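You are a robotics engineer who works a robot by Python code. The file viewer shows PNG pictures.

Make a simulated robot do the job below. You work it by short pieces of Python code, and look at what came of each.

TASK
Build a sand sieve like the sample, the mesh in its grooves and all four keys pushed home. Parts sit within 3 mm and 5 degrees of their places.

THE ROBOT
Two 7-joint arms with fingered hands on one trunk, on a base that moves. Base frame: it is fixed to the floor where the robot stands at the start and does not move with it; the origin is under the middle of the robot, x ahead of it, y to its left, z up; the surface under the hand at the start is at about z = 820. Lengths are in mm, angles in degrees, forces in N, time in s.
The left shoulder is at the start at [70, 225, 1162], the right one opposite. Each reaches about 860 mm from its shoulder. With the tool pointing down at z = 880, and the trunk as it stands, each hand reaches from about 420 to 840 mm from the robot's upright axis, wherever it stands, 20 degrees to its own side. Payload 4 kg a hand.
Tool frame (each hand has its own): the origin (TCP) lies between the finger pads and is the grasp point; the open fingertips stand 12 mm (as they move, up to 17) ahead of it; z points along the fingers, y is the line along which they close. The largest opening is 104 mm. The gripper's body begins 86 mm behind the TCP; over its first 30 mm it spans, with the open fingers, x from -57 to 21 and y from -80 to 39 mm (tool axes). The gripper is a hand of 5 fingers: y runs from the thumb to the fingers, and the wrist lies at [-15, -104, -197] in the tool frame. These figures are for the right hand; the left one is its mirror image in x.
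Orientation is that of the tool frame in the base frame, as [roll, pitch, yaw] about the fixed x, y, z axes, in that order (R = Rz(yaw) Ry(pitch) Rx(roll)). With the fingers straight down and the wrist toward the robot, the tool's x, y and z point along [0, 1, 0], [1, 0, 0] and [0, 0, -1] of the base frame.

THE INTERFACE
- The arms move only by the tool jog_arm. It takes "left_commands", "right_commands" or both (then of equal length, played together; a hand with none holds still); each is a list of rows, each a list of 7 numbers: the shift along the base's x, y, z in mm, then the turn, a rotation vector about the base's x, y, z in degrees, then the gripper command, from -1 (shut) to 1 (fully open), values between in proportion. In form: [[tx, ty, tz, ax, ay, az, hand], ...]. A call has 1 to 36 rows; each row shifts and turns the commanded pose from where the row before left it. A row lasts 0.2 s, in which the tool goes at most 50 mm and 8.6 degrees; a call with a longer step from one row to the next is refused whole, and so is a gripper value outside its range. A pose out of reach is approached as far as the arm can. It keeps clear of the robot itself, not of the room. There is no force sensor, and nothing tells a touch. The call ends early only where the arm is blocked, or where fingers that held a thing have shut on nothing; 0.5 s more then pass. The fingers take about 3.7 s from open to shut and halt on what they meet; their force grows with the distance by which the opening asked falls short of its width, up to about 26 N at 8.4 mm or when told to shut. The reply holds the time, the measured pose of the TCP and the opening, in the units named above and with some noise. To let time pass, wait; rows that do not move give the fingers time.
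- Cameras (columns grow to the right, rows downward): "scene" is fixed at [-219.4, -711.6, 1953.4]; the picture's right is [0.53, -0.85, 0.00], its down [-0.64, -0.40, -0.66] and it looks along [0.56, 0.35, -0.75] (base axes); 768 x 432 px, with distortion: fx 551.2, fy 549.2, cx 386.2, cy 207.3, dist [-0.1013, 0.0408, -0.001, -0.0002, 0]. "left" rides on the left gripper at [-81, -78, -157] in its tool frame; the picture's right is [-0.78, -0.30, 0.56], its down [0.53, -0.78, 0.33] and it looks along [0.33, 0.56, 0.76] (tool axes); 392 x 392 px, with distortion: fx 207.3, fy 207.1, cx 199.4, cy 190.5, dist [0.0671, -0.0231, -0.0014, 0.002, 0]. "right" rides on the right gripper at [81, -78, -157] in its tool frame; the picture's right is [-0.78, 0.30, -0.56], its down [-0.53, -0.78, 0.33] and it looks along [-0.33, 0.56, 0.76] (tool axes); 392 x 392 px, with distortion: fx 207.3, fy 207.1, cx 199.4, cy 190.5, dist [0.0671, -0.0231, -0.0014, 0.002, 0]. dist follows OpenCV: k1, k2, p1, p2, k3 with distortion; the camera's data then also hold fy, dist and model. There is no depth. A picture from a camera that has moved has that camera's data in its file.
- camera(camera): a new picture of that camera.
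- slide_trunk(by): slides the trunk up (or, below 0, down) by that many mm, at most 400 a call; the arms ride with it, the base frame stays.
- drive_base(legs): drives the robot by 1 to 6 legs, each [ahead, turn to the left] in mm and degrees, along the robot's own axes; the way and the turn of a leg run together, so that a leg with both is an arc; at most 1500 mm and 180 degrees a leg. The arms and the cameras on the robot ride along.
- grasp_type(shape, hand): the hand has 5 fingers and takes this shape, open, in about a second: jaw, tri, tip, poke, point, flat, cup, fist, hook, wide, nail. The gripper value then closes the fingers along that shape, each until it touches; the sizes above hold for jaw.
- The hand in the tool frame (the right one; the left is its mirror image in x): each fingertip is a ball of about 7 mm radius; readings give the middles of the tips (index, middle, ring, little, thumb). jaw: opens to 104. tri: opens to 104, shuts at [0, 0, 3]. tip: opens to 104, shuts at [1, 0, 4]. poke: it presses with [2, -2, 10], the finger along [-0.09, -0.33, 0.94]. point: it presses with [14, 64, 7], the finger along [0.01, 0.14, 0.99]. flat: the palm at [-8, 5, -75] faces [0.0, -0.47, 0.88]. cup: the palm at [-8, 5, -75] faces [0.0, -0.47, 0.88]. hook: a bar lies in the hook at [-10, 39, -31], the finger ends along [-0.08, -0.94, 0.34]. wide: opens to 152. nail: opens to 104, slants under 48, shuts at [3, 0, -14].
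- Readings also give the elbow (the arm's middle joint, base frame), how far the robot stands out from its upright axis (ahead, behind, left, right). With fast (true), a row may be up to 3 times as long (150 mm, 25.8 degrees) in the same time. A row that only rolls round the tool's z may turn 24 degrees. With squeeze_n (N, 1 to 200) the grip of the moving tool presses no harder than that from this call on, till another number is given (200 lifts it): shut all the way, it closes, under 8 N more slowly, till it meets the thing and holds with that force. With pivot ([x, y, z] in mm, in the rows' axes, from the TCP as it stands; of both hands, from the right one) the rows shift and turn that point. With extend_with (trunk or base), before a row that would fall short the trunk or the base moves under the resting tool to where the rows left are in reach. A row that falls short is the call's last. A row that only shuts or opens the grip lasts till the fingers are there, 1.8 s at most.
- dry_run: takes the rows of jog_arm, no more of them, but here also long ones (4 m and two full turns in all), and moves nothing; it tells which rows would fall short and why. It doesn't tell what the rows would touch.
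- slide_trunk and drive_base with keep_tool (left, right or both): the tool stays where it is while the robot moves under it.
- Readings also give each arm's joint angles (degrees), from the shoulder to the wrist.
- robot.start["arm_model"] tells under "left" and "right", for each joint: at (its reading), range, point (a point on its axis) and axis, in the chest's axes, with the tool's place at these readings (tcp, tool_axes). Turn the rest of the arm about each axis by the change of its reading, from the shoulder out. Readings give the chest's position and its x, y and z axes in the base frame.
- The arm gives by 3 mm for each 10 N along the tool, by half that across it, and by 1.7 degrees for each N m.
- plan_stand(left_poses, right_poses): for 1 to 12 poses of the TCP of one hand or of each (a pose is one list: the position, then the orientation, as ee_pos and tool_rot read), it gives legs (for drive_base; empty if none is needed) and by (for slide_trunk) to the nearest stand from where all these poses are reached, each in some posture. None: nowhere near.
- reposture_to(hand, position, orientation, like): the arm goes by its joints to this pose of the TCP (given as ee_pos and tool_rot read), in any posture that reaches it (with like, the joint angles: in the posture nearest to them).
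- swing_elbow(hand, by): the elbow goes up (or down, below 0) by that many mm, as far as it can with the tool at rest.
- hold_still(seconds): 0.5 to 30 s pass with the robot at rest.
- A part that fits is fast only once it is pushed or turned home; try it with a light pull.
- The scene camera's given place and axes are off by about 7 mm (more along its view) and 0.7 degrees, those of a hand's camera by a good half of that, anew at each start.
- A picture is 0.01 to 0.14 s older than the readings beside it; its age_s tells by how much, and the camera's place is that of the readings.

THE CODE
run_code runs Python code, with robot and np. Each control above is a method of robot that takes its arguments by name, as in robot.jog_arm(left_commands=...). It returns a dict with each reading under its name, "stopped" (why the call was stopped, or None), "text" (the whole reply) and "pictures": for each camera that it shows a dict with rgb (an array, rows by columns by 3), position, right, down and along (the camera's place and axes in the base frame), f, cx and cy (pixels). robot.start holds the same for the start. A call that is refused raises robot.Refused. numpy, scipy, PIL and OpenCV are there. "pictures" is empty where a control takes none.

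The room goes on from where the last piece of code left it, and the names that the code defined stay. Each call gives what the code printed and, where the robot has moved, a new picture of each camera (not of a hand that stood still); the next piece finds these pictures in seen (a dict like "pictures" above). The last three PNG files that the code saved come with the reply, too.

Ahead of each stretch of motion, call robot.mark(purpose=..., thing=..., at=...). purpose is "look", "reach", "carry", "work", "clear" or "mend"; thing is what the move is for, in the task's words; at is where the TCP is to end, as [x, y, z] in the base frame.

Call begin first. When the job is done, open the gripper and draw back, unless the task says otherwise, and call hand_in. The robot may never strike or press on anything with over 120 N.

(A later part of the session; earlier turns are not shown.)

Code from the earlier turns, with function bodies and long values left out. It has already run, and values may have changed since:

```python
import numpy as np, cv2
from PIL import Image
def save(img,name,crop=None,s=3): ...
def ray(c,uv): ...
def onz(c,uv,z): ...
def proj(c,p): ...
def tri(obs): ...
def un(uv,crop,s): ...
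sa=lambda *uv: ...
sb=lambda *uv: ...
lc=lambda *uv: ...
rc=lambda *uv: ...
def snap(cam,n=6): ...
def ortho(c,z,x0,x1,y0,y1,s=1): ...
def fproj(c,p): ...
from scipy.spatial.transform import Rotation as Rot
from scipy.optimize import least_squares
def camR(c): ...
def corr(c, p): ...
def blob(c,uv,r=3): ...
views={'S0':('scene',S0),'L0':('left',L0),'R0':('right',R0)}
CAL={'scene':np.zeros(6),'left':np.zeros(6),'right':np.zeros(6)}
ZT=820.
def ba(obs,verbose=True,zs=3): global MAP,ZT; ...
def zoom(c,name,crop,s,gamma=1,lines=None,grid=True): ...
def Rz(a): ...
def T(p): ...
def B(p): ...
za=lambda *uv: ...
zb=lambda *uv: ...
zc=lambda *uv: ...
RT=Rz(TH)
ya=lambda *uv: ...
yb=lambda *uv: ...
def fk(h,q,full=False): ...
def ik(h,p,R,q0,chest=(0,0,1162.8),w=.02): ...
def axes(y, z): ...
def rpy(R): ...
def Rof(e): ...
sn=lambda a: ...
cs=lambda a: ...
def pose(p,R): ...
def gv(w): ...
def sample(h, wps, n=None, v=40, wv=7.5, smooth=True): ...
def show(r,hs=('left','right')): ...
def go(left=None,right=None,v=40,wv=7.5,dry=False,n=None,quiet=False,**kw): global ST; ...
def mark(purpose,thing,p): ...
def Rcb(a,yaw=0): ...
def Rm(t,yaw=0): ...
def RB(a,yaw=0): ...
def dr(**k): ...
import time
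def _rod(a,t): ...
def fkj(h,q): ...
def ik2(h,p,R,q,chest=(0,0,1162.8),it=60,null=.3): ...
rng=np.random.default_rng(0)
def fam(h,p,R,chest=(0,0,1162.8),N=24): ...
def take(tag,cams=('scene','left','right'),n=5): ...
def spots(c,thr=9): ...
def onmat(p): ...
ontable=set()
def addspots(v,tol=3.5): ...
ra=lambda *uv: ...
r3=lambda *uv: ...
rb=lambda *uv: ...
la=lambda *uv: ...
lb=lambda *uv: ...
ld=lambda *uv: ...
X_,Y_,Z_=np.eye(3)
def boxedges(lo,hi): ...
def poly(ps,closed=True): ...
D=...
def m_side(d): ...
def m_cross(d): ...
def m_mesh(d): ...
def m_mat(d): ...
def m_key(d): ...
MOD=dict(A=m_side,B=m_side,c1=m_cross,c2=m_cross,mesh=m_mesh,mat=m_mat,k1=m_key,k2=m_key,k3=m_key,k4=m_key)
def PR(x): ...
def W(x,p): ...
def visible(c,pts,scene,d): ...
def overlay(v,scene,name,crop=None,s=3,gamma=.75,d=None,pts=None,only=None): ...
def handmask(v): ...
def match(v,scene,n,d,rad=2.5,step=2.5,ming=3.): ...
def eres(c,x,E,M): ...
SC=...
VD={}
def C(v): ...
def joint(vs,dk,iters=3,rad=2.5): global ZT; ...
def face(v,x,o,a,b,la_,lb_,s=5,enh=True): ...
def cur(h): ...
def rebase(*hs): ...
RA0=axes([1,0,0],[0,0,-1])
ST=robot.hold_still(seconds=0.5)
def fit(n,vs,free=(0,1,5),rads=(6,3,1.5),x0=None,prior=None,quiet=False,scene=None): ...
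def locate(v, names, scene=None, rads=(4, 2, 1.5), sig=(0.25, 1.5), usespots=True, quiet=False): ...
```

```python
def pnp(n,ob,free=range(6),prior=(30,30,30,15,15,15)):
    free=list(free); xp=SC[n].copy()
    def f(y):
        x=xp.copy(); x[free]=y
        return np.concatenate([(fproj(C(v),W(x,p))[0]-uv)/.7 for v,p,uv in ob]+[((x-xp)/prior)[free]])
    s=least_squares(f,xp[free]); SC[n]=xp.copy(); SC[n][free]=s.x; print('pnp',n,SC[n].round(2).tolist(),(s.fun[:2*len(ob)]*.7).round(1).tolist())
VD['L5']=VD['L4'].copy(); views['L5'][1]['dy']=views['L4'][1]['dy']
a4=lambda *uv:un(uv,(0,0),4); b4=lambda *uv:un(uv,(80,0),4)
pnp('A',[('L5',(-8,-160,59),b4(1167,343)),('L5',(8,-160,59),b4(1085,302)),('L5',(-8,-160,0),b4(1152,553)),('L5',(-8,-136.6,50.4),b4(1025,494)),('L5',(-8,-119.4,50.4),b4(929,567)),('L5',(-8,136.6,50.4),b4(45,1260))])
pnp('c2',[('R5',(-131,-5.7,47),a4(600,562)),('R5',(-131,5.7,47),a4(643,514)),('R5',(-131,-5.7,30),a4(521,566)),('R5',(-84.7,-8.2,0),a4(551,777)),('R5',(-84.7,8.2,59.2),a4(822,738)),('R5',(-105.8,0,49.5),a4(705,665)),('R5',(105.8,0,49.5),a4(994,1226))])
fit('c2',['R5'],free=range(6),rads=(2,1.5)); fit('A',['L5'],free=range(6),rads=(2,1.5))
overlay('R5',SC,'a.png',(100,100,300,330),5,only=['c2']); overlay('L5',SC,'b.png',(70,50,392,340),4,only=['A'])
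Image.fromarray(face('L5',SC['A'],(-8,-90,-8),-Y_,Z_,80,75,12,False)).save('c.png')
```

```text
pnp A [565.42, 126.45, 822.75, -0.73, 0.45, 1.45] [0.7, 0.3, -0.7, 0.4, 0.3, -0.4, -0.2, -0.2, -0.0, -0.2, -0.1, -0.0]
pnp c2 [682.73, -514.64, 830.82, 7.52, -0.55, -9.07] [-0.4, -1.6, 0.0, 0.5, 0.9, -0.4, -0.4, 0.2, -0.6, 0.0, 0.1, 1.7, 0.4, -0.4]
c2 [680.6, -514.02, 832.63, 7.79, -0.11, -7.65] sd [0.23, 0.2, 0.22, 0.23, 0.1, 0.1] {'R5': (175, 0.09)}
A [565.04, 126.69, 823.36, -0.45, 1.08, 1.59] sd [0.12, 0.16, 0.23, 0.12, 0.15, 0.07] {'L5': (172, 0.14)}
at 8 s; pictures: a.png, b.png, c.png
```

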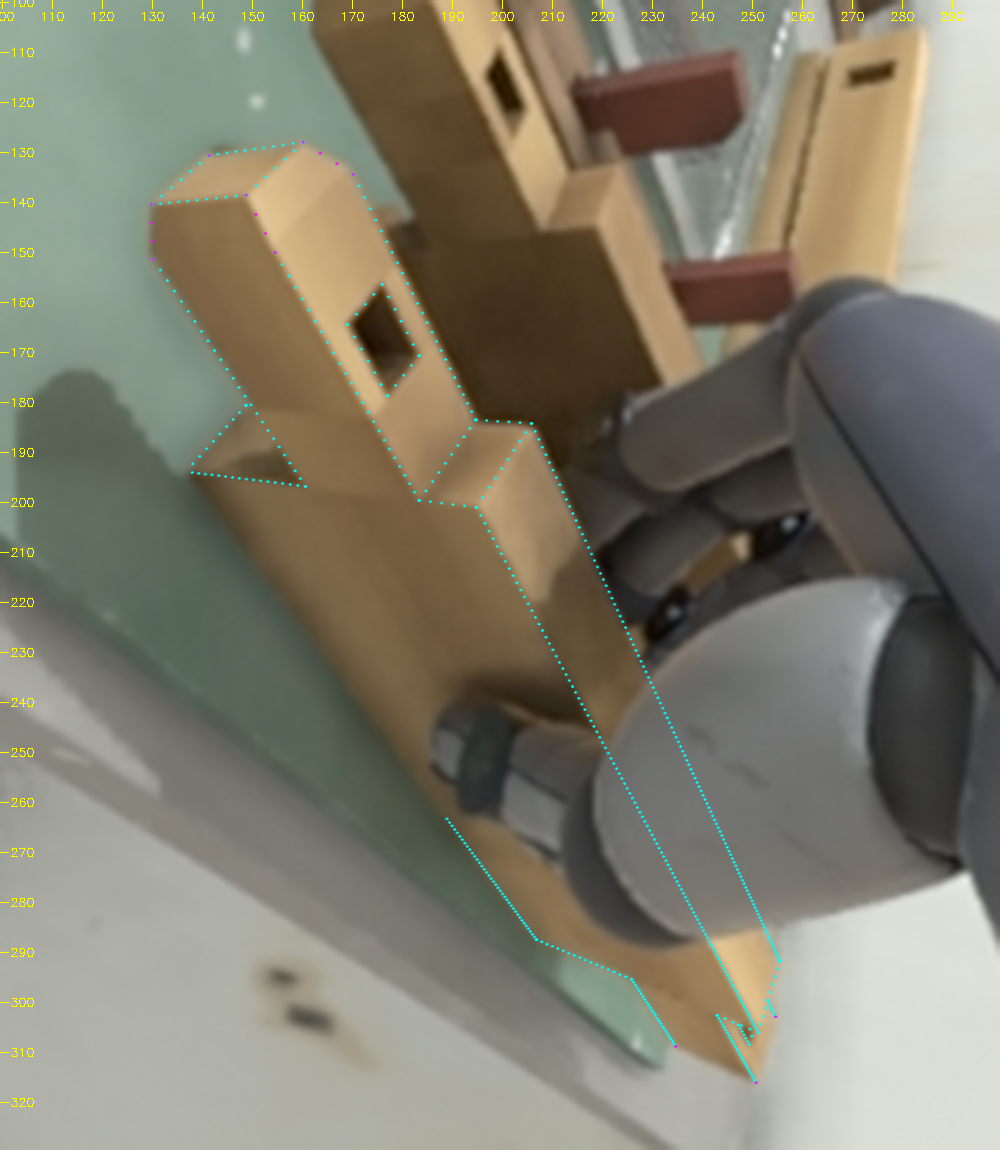

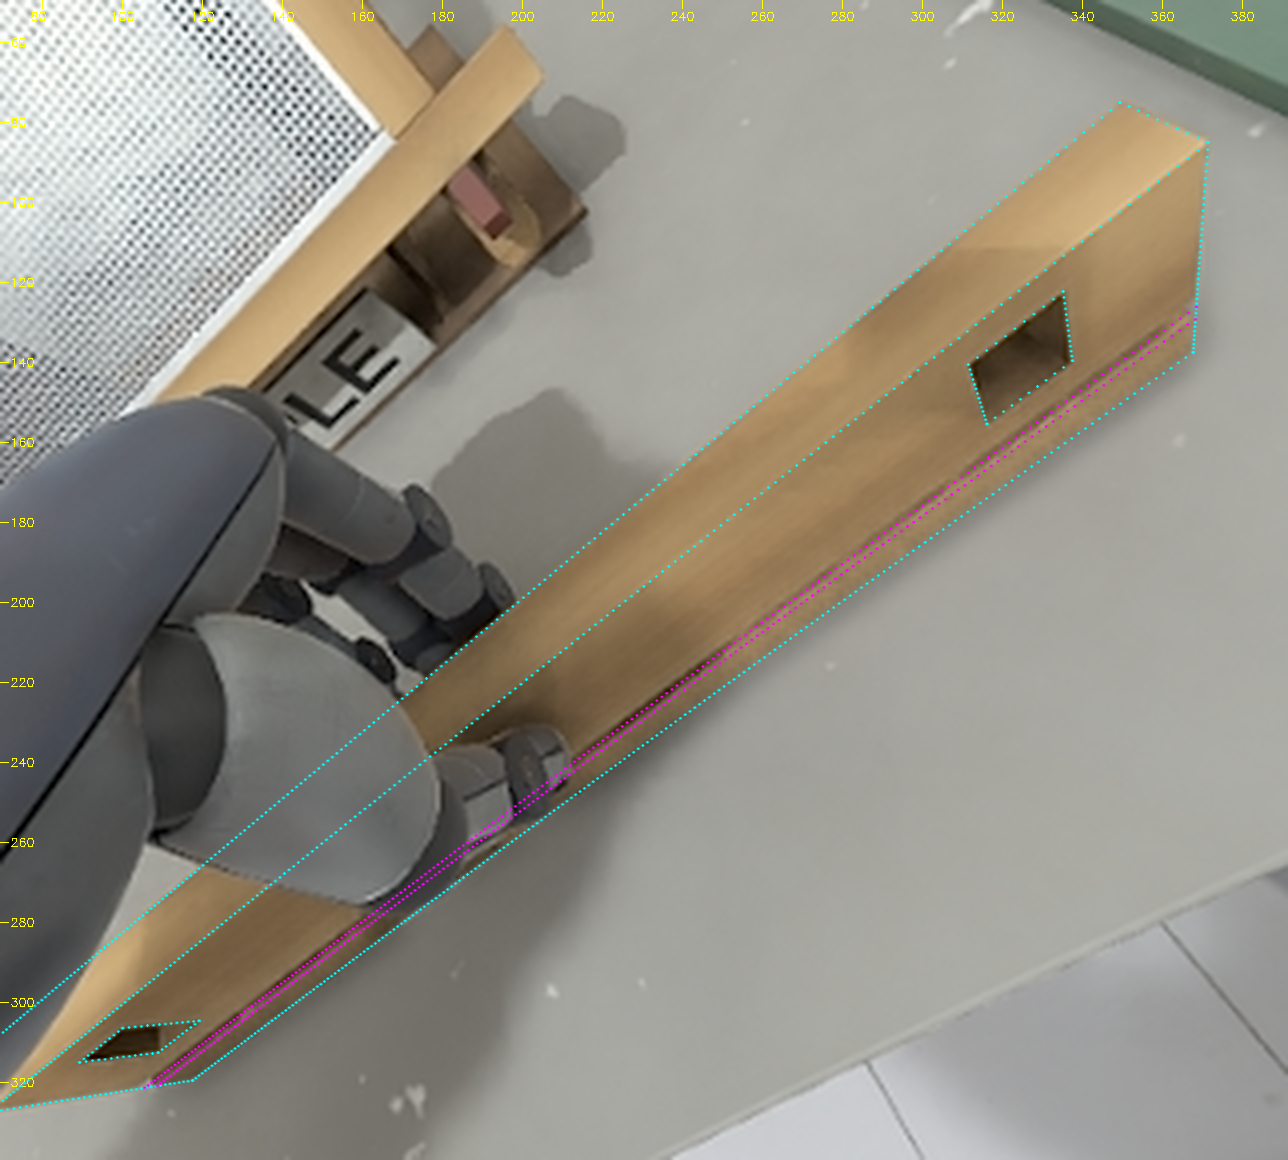

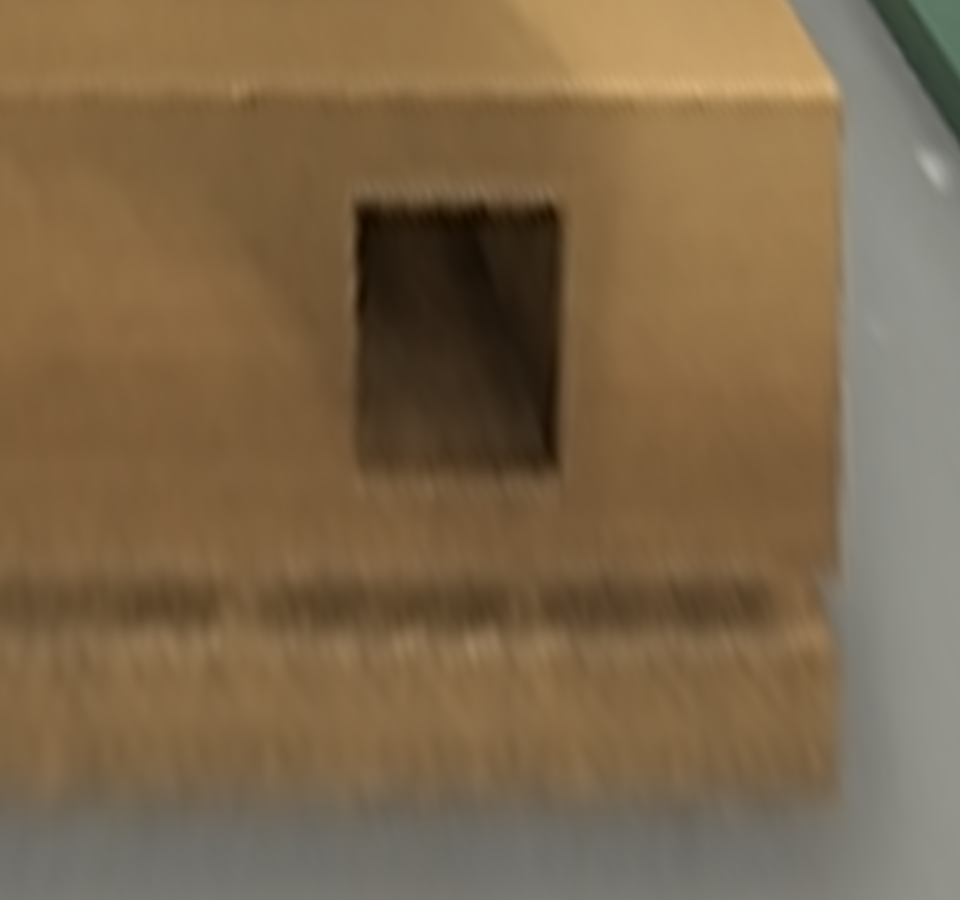

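```python
D.update(gz0=13.7,gz1=18.7)
HOLD={}
def attach(h,n):
    p,R=cur(h); x=SC[n]; Rt=RT.T@R; HOLD[h]=(n,Rt.T@(x[:3]-p),Rt.T@PR(x))
def hp(h,x,g=None):
    n,o,Ro=HOLD[h]; x=np.array(x,float); Rt=PR(x)@Ro.T; return (x[:3]-Rt@o,RT@Rt,g)
def follow():
    for h,(n,o,Ro) in HOLD.items():
        p,R=cur(h); Rt=RT.T@R; SC[n]=np.r_[p+Rt@o,rpy(Rt@Ro)]
SC['A'][2:5]=[ZT,0,1.0]
attach('left','A'); attach('right','c2'); rebase('left','right')
WL=[hp('left',[566,126,ZT+6,0,.5,1.4]),hp('left',[641,96,ZT+6,0,0,0]),hp('left',[642,95,ZT+.5,0,0,0])]
WR=[hp('right',[678,-516,870,4,0,-5]),hp('right',[665,-514,914,0,0,0]),hp('right',[590,-370,914,0,0,0]),hp('right',[525,-200,890,0,0,0]),hp('right',[495,-75,866,0,0,0]),hp('right',[493,-33,829,0,0,0])]
r=go(left=WL,right=WR,dry=True,v=32)
if 'every row' in r['text']:
    mark('carry','long side and right cross bar',WR[-1][0])
    go(left=WL,right=WR,v=32); follow(); take(6)
    print(SC['A'],SC['c2'])
    overlay('R6',SC,'a.png',(60,0,392,330),3.5); overlay('L6',SC,'b.png',(70,0,392,340),3.5)
```

```text
20 every row is in reach
left fingertips at the last pose, as now bent (base frame): [[656.0, -58.0, 859.0], [660.0, -42.0, 859.0], [664.0, -25.0, 863.0], [668.0, -11.0, 875.0], [634.0, -46.0, 861.0]]
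right fingertips at the last pose, as now bent (base frame): [[445.0, -116.0, 857.0], [461.0, -118.0, 865.0], [473.0, -120.0, 877.0], [481.0, -119.0, 895.0], [447.0, -141.0, 864.0]]
left T [643.   90.9 864.1] err [1.4 2.2 1. ] rot [-0.1 -0.1  0.2] w 10.0 q [80, 11, -94, 73, -129, 57, -124]
right T [464.  -33.8 862.1] err [-1.1 -3.  -1.3] rot [0.1 0.  0.2] w 9.1 q [18, 34, -28, 130, 44, -83, -47]
t 12.2 chest [0.7, -0.1, 1163.1] stopped None
[643.5  97.1 825.   -0.1  -0.1   0.2] [491.9 -35.8 827.6   0.1   0.    0.2]
at 12 s; pictures: scene, right, left, a.png, b.png
```

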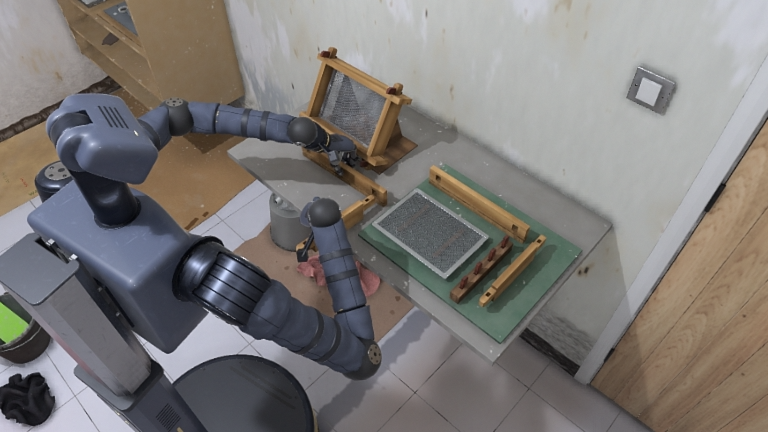

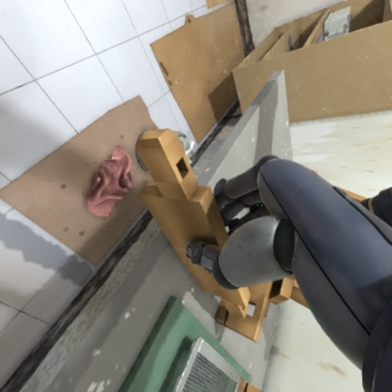

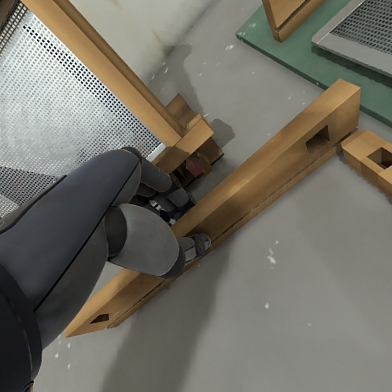

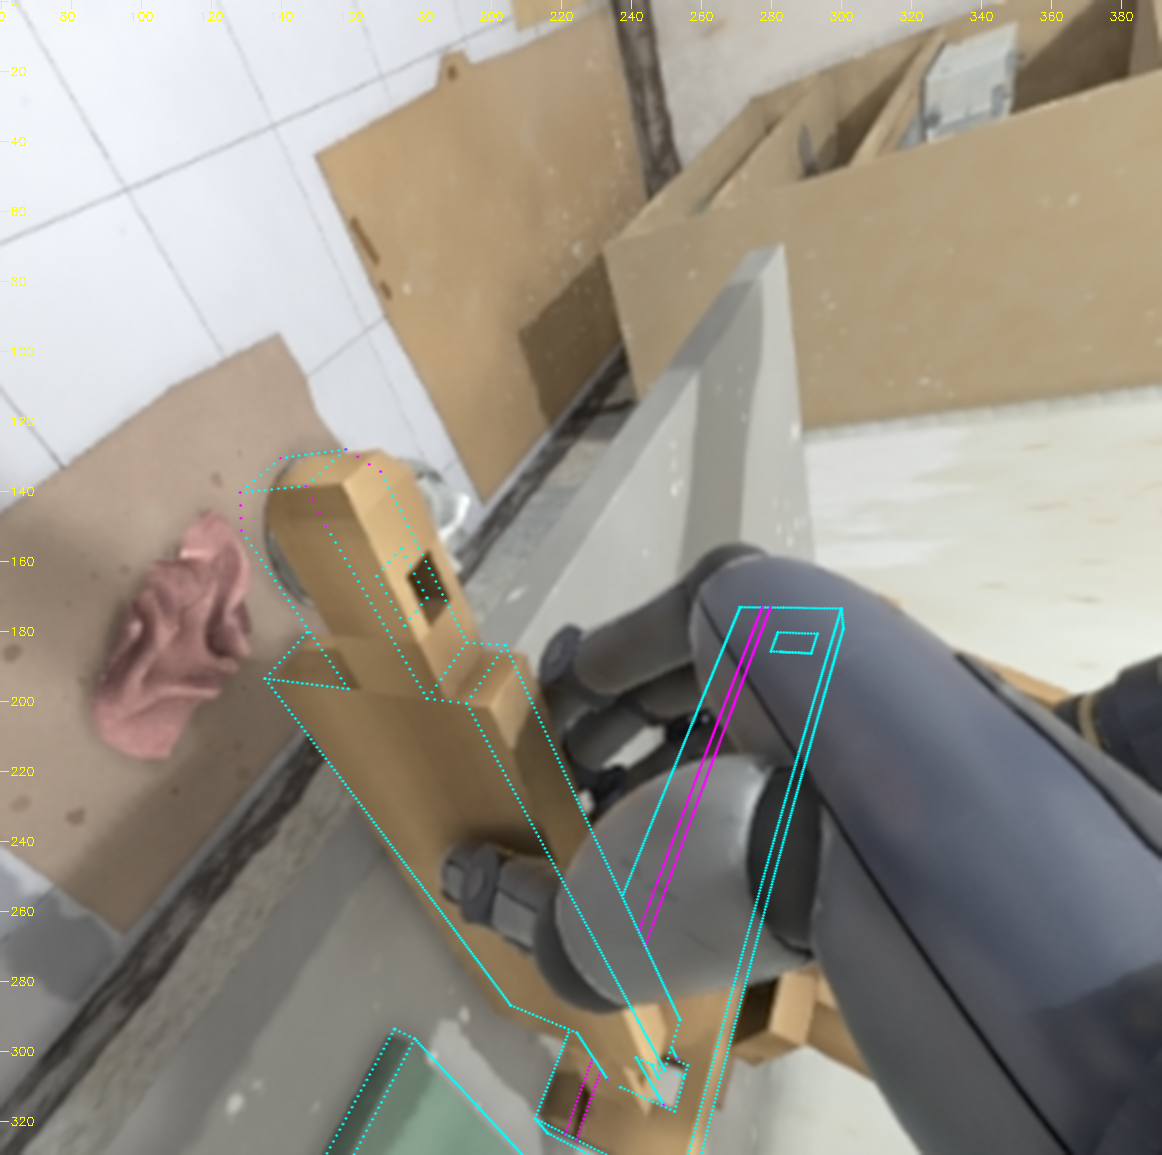

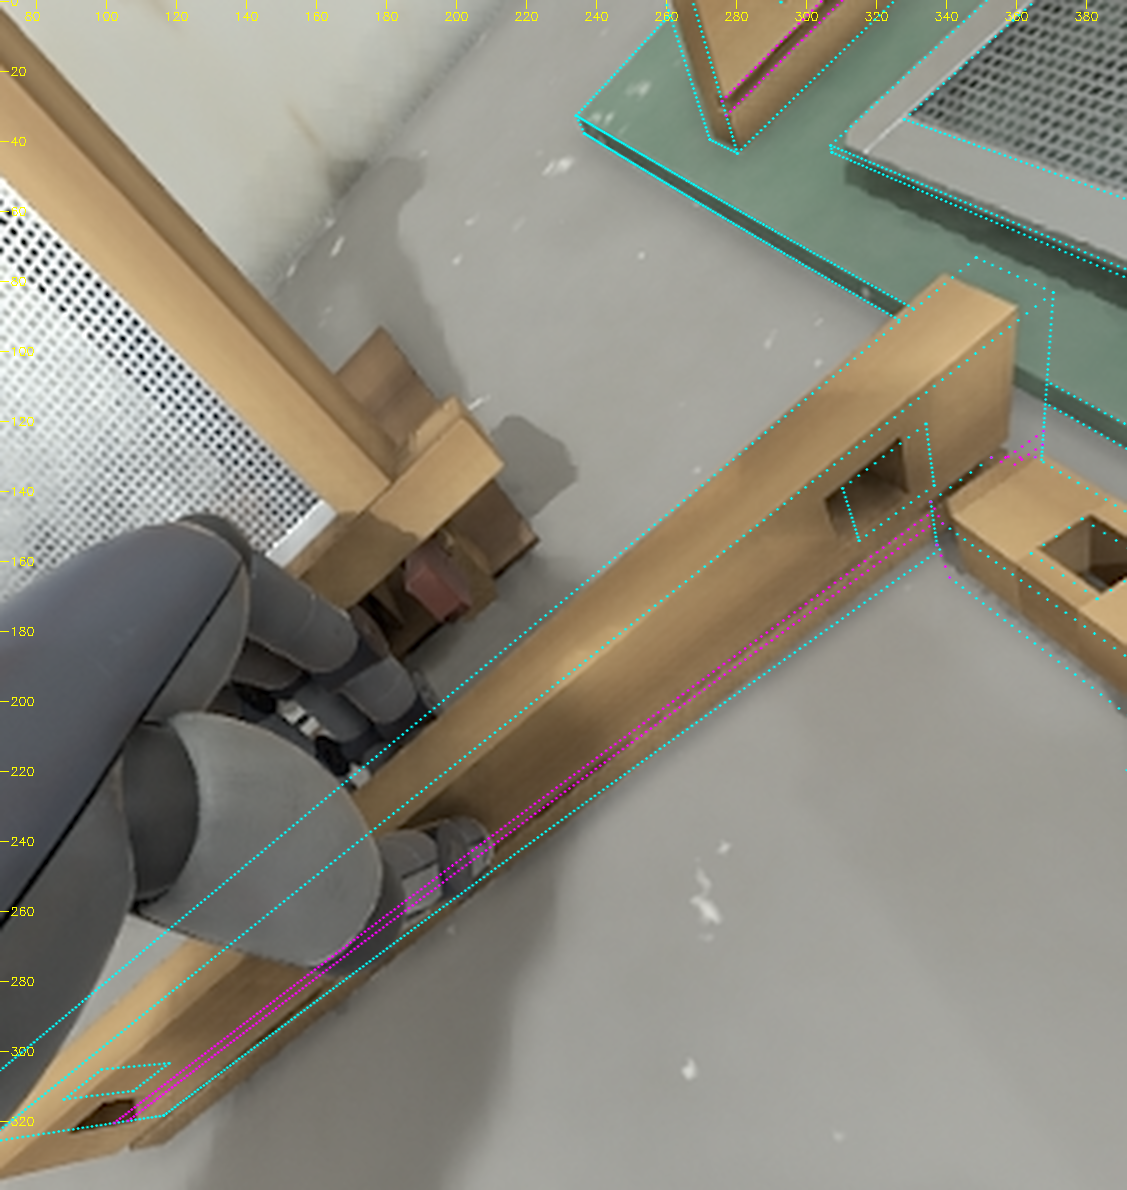

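```python
def gradimg(v,sig):
    c=views[v][1]; key=('g',sig)
    if key not in c:
        I=cv2.GaussianBlur(c['rgbf'],(0,0),.7); gx=cv2.Sobel(I,cv2.CV_32F,1,0)/8; gy=cv2.Sobel(I,cv2.CV_32F,0,1)/8; hm=handmask(v); out=[]
        for a in np.arange(12)*np.pi/12:
            g=np.linalg.norm(gx*np.cos(a)+gy*np.sin(a),axis=2); t=np.linalg.norm(-gx*np.sin(a)+gy*np.cos(a),axis=2)
            g=np.tanh(np.clip(g-1.5*t,0,None)/12); g[hm]=.08; out.append(cv2.GaussianBlur(g.astype(np.float32),(0,0),sig))
        c[key]=np.array(out)
    return c[key]
def search(n,vs,sd=(3,3,3,3,3,3),piv=(0,0,40),N=400,tries=3):
    E=np.array(MOD[n](D)[0]); pl=[];tl=[]
    for a,b in E:
        k=int(np.clip(np.linalg.norm(b-a)/3,2,25)); t=(np.arange(k)[:,None]+.5)/k; pl.append(a*(1-t)+b*t); tl+=[(b-a)/np.linalg.norm(b-a)]*k
    pl=np.concatenate(pl); tl=np.array(tl); x0=SC[n].copy(); V=[]; piv=np.array(piv,float)
    for v in vs:
        c=C(v); p=W(x0,pl); ok=visible(c,p,SC,D); tg=fproj(c,W(x0,pl+tl))-fproj(c,p); an=np.round((np.arctan2(tg[:,1],tg[:,0])+np.pi/2)/(np.pi/12)).astype(int)%12
        V.append((v,c,pl[ok],an[ok],np.minimum(1,np.linalg.norm(tg,axis=1)[ok])))
    def mk(y):
        x=x0+np.r_[0,0,0,y[3:]]; x[:3]=x0[:3]+PR(x0)@piv+y[:3]-PR(x)@piv; return x
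    def score(y,sig):
        x=mk(y); R=RT@PR(x); o=B(x[:3]); s=0
        for v,c,p,an,w in V:
            G=gradimg(v,sig); uv=np.round(fproj(c,p@R.T+o)).astype(int); ok=(uv.min(1)>=0)&(uv[:,0]<G.shape[2])&(uv[:,1]<G.shape[1])
            s+=(G[an[ok],uv[ok,1],uv[ok,0]]*w[ok]).sum()+.08*w[~ok].sum()
        return s
    best=None
    for tr in range(tries):
        mu=np.zeros(6); Cv=np.diag(np.array(sd,float)**2)
        for sig in(3,3,3,2,2,1,1,.6,.6):
            Y=rng.multivariate_normal(mu,Cv,N); s=np.array([score(y,sig) for y in Y]); el=Y[np.argsort(-s)[:N//12]]; Cv=.75*((el-mu).T@(el-mu))/len(el)+.1*Cv; mu=el.mean(0)
        s=score(mu,.6)
        if best is None or s>best[0]: best=(s,mu)
    SC[n]=mk(best[1]); print('search',n,SC[n].round(1).tolist(),round(float(best[0]),1))
locate('L6',['mat','B','mesh']); locate('R6',['mat','mesh'])
t=time.time()
search('A',['L6','S6']); search('c2',['R6','L6','S6'])
fit('A',['L6'],free=range(6),rads=(2,1.5)); fit('A',['L6','S6','R6'],free=range(6),rads=(2,1.5)); fit('c2',['R6'],free=range(6),rads=(2,1.5)); fit('c2',['R6','L6','S6'],free=range(6),rads=(2,1.5)); print(time.time()-t)
overlay('R6',SC,'a.png',(100,100,320,392),4); overlay('L6',SC,'b.png',(60,0,392,350),3.5); overlay('S6',SC,'c.png',(285,130,415,270),8)
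print(ST['left_fingertips'],ST['right_fingertips'])
```

```text
L6 true-read: rot [-0.41, -0.77, 0.43] tcp [1.37, -1.59, -5.13] spots 1 {'mat': (42, 0.32), 'B': (38, 0.33), 'mesh': (30, 0.2)}
R6 true-read: rot [-0.79, 0.05, -0.17] tcp [-1.1, 2.94, -1.51] spots 2 {'mat': (41, 0.13), 'mesh': (50, 0.2)}
search A [644.2, 98.3, 817.5, -0.2, -2.2, 3.1] 110.2
search c2 [492.4, -35.8, 825.3, -2.2, 1.6, -2.5] 147.4
A [643.8, 98.71, 818.0, -0.48, -2.16, 2.9] sd [0.14, 0.17, 0.24, 0.13, 0.13, 0.07] {'L6': (174, 0.13)}
A [643.58, 99.09, 818.58, -0.77, -2.31, 2.73] sd [0.15, 0.21, 0.25, 0.15, 0.13, 0.09] {'L6': (174, 0.15), 'S6': (68, 0.47), 'R6': (9, 0.48)}
c2 [490.18, -36.27, 826.0, -2.46, 2.47, -1.69] sd [0.24, 0.16, 0.24, 0.19, 0.12, 0.1] {'R6': (198, 0.11)}
c2 [490.23, -36.54, 826.51, -2.21, 2.28, -1.87] sd [0.23, 0.13, 0.17, 0.16, 0.08, 0.07] {'R6': (200, 0.12), 'L6': (39, 0.35), 'S6': (25, 0.24)}
10.425096988677979
[[-3.1, 11.2, 2.5], [10.7, 10.8, 3.2], [26.4, 8.1, 0.0], [42.5, 8.1, -12.9], [0.9, -12.8, 1.6]] [[6.0, 11.1, 3.9], [-11.1, 9.2, 4.0], [-27.1, 7.0, -1.5], [-43.7, 7.8, -12.4], [2.2, -13.5, 2.9]]
at 12 s; pictures: a.png, b.png, c.png
```

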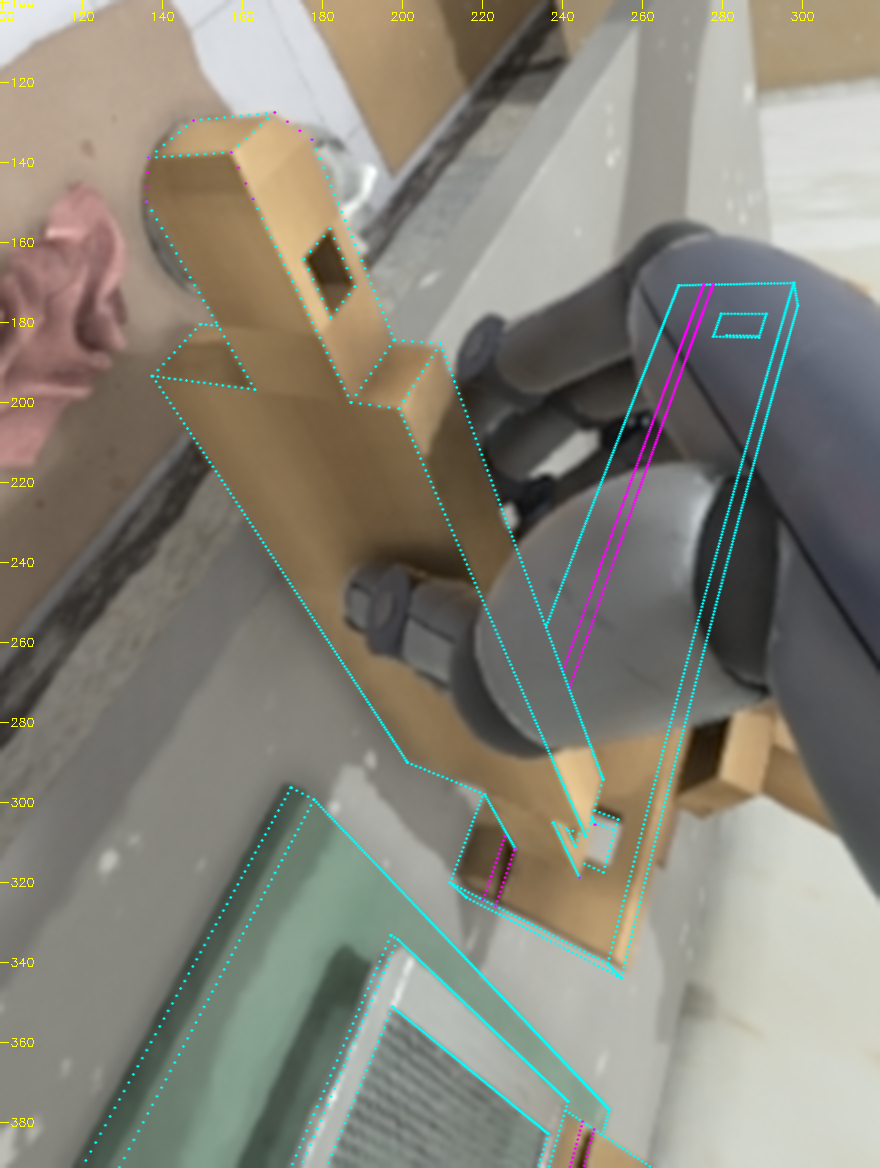

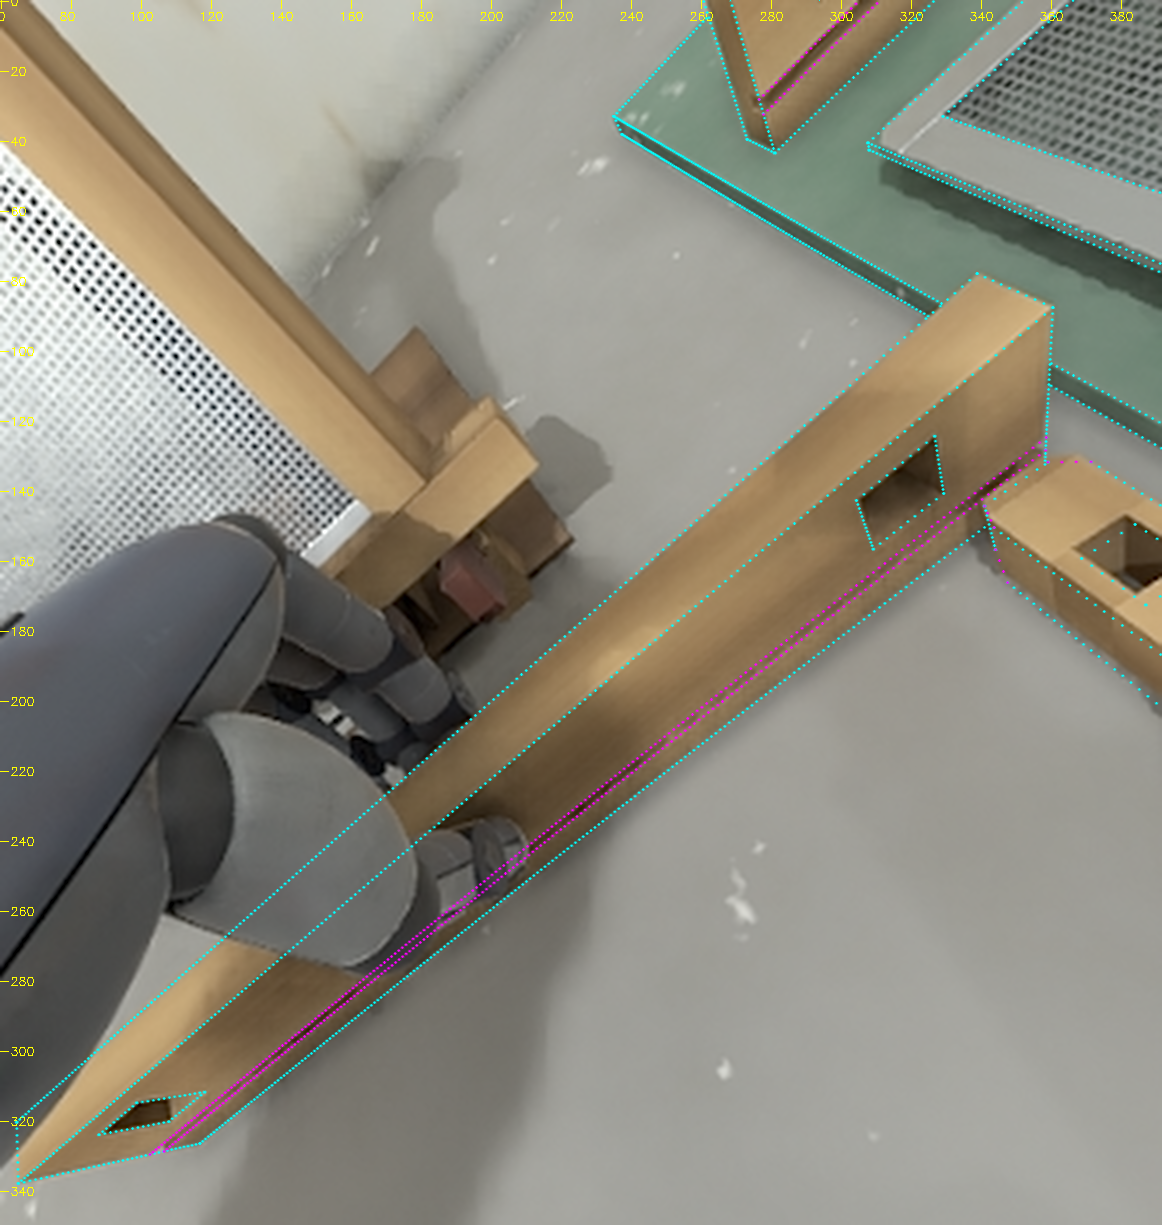

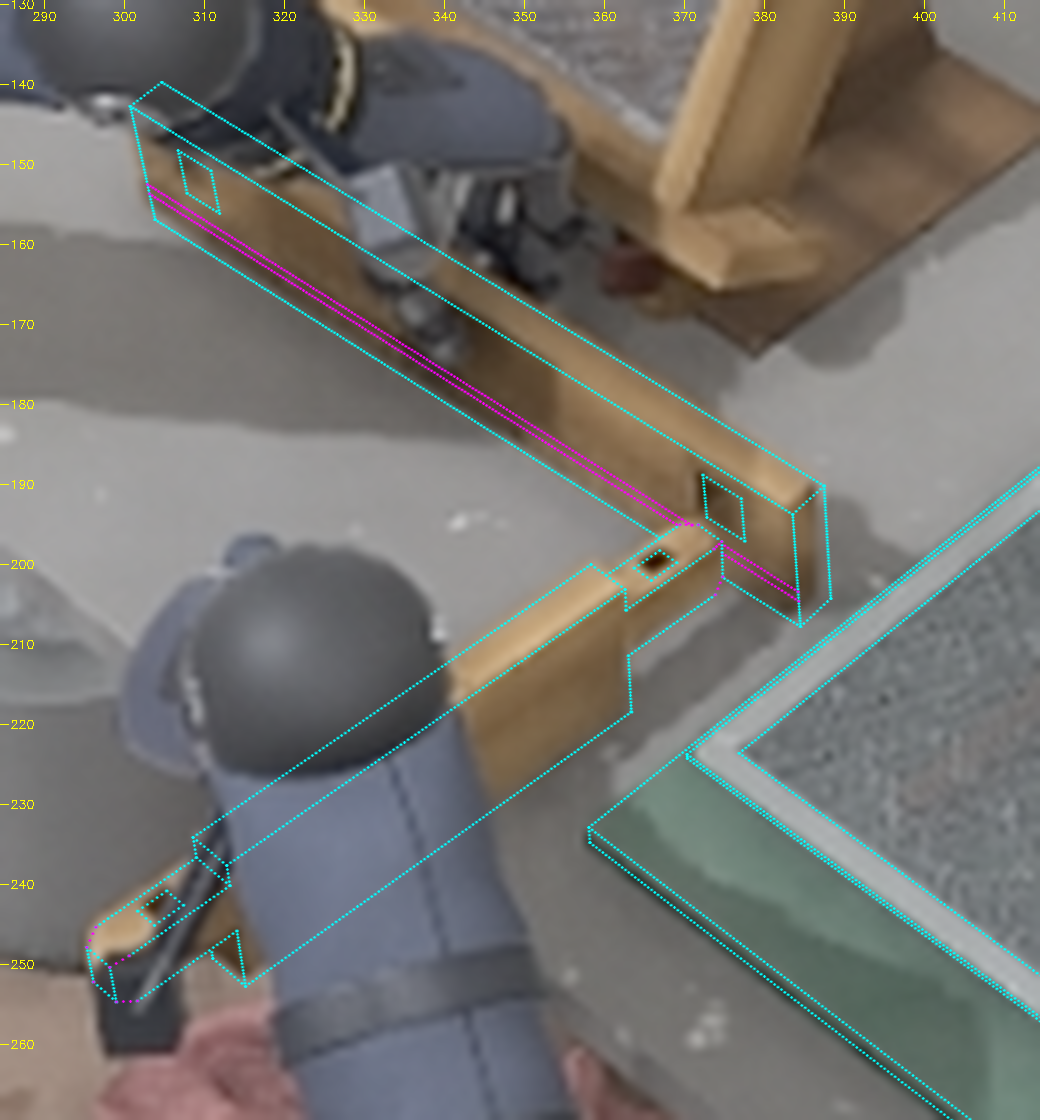

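```python
def gn(V,blocks,free,iters=6,cs_=1.3):
    ix={};n=0
    for k in free: ix[k]=n; n+=len(V[k])
    for it in range(iters):
        H=np.eye(n)*1e-6; g=np.zeros(n)
        for ks,fn,rob in blocks:
            a=[V[k] for k in ks]; r=np.asarray(fn(*a)); cols=[];J=[]
            for j,k in enumerate(ks):
                if k in ix:
                    for i in range(len(a[j])):
                        b=list(a); b[j]=a[j].copy(); b[j][i]+=1e-3; J.append((fn(*b)-r)/1e-3); cols.append(ix[k]+i)
            if not cols: continue
            J=np.array(J).T; w=1/(1+(r/cs_)**2) if rob else np.ones(len(r))
            H[np.ix_(cols,cols)]+=J.T@(J*w[:,None]); g[cols]+=J.T@(w*r)
        dx=-np.linalg.solve(H,g)
        for k in free: V[k]=V[k]+dx[ix[k]:ix[k]+len(V[k])]
    Cv=np.linalg.inv(H); return {k:np.sqrt(np.diag(Cv))[ix[k]:ix[k]+len(V[k])] for k in free}
def rv(x): return cv2.Rodrigues(np.radians(np.array(x,float)))[0]
def mkcam(v,cal,dy):
    k,c=views[v]; R=camR(c); pos=np.array(c['position'])+R.T@cal[3:6]; R=rv(cal[:3]).T@R
    if k!='scene':
        tcp=np.array(c.get('st',robot.start)[k+'_ee_pos']); Rw=rv(B(dy[:3])); pos=tcp+Rw@(pos-tcp)+B(dy[3:]); R=R@Rw.T
    d=dict(c); d['position']=pos; d['right'],d['down'],d['along']=R; return d
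DY={}
def C(v): return mkcam(v,CAL[views[v][0]],DY.get(v,np.zeros(6)))
for v in ['R3','L3','R4','L4','R5','L5']: DY[v]=views[v][1]['dy'].copy()
def vspots(v):
    c=views[v][1]
    if 'sp' not in c: c['sp']=spots(c,7)
    return c['sp']
def surf(v,uv):
    c=C(v)
    if ray(c,uv)[1][2]>-.2: return None
    p=T(onz(c,uv,ZT+D['matz']))
    if 528<p[0]<878 and -537<p[1]<-81:
        q=T(onz(c,uv,852))
        return None if (550<q[0]<745 and -350<q[1]<-85) else (p,1)
    p=T(onz(c,uv,ZT))
    if 482<p[0]<1015 and -548<p[1]<445 and not (520<p[0]<885 and -543<p[1]<-74) and not(p[0]>728 and p[1]>35 and p[0]<900): return p,0
allv=['S0','S1','L0','R0','L1','R1','L3','R3','L4','R4','L5','L6','R6','S6']
det=[(v,s[:2],*surf(v,s[:2])) for v in allv for s in vspots(v) if surf(v,s[:2])]
SPOT=[]; used=np.zeros(len(det),bool); PP=np.array([d[2] for d in det])
for i in range(len(det)):
    if used[i]: continue
    m=(np.linalg.norm(PP-PP[i],axis=1)<4)&~used; m=(np.linalg.norm(PP-PP[m].mean(0),axis=1)<4)&~used; used|=m
    if len({det[j][0] if det[j][0][0]!='S' else 'S' for j in np.nonzero(m)[0]}-{'L5'})>=2: SPOT.append([PP[m].mean(0)[:2],det[i][3],[det[j][:2] for j in np.nonzero(m)[0]]])
print(len(SPOT),[(s[0].round().tolist(),''.join(o[0] for o in s[2])) for s in SPOT])
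zoom(C('L6'),'a.png',(228,0,392,110),7,.8); zoom(C('R6'),'b.png',(150,285,260,392),10,.8)
```

```text
40 [([672.0, 406.0], 'S0R6'), ([956.0, 81.0], 'S0S1R0S6'), ([990.0, 30.0], 'S0S1L0R0L4L5L6S6'), ([643.0, 387.0], 'S0L6'), ([645.0, 359.0], 'S0L6R6'), ([691.0, 205.0], 'S0L0L1'), ([973.0, -164.0], 'S0S1L0R0S6'), ([514.0, 209.0], 'S0S1L1L3L4L5'), ([494.0, 217.0], 'S0S1L1L3R6S6'), ([503.0, 214.0], 'S0S1L1L3S6'), ([518.0, 159.0], 'S0S1L0L1L3R6'), ([493.0, -532.0], 'S0R0S6'), ([905.0, -25.0], 'S1L1L3L4L5L6S6'), ([692.0, 154.0], 'S1L0L1'), ([666.0, -57.0], 'L0R0L1L3L4L5'), ([698.0, 166.0], 'L0L1'), ([606.0, 44.0], 'L0L6'), ([579.0, -36.0], 'L0R0'), ([558.0, -56.0], 'L0R0'), ([707.0, -59.0], 'R0L1L3L4L5'), ([505.0, -145.0], 'R0R6'), ([882.0, -64.0], 'L1L4'), ([874.0, -37.0], 'L1L3L5L6'), ([800.0, -55.0], 'L1L3L4L5L6'), ([891.0, -9.0], 'L1L3L4L5L6'), ([725.0, -56.0], 'L1L3L4L5L6'), ([705.0, -15.0], 'L1L3L4L5'), ([664.0, 179.0], 'L1L3'), ([534.0, 185.0], 'L1L3L4'), ([510.0, 136.0], 'L1L3L4L5'), ([525.0, 222.0], 'L1L4L5'), ([546.0, 297.0], 'L1L3L4L5'), ([539.0, 325.0], 'L1L3L4'), ([521.0, 321.0], 'L1L3L4L5'), ([511.0, 328.0], 'L1L3L4L5'), ([505.0, -212.0], 'R1S6'), ([561.0, -442.0], 'R1R3R4'), ([533.0, -527.0], 'R1R3R4'), ([503.0, 291.0], 'L3L4L5'), ([569.0, -448.0], 'R3R4')]
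at 12 s; pictures: a.png, b.png
```

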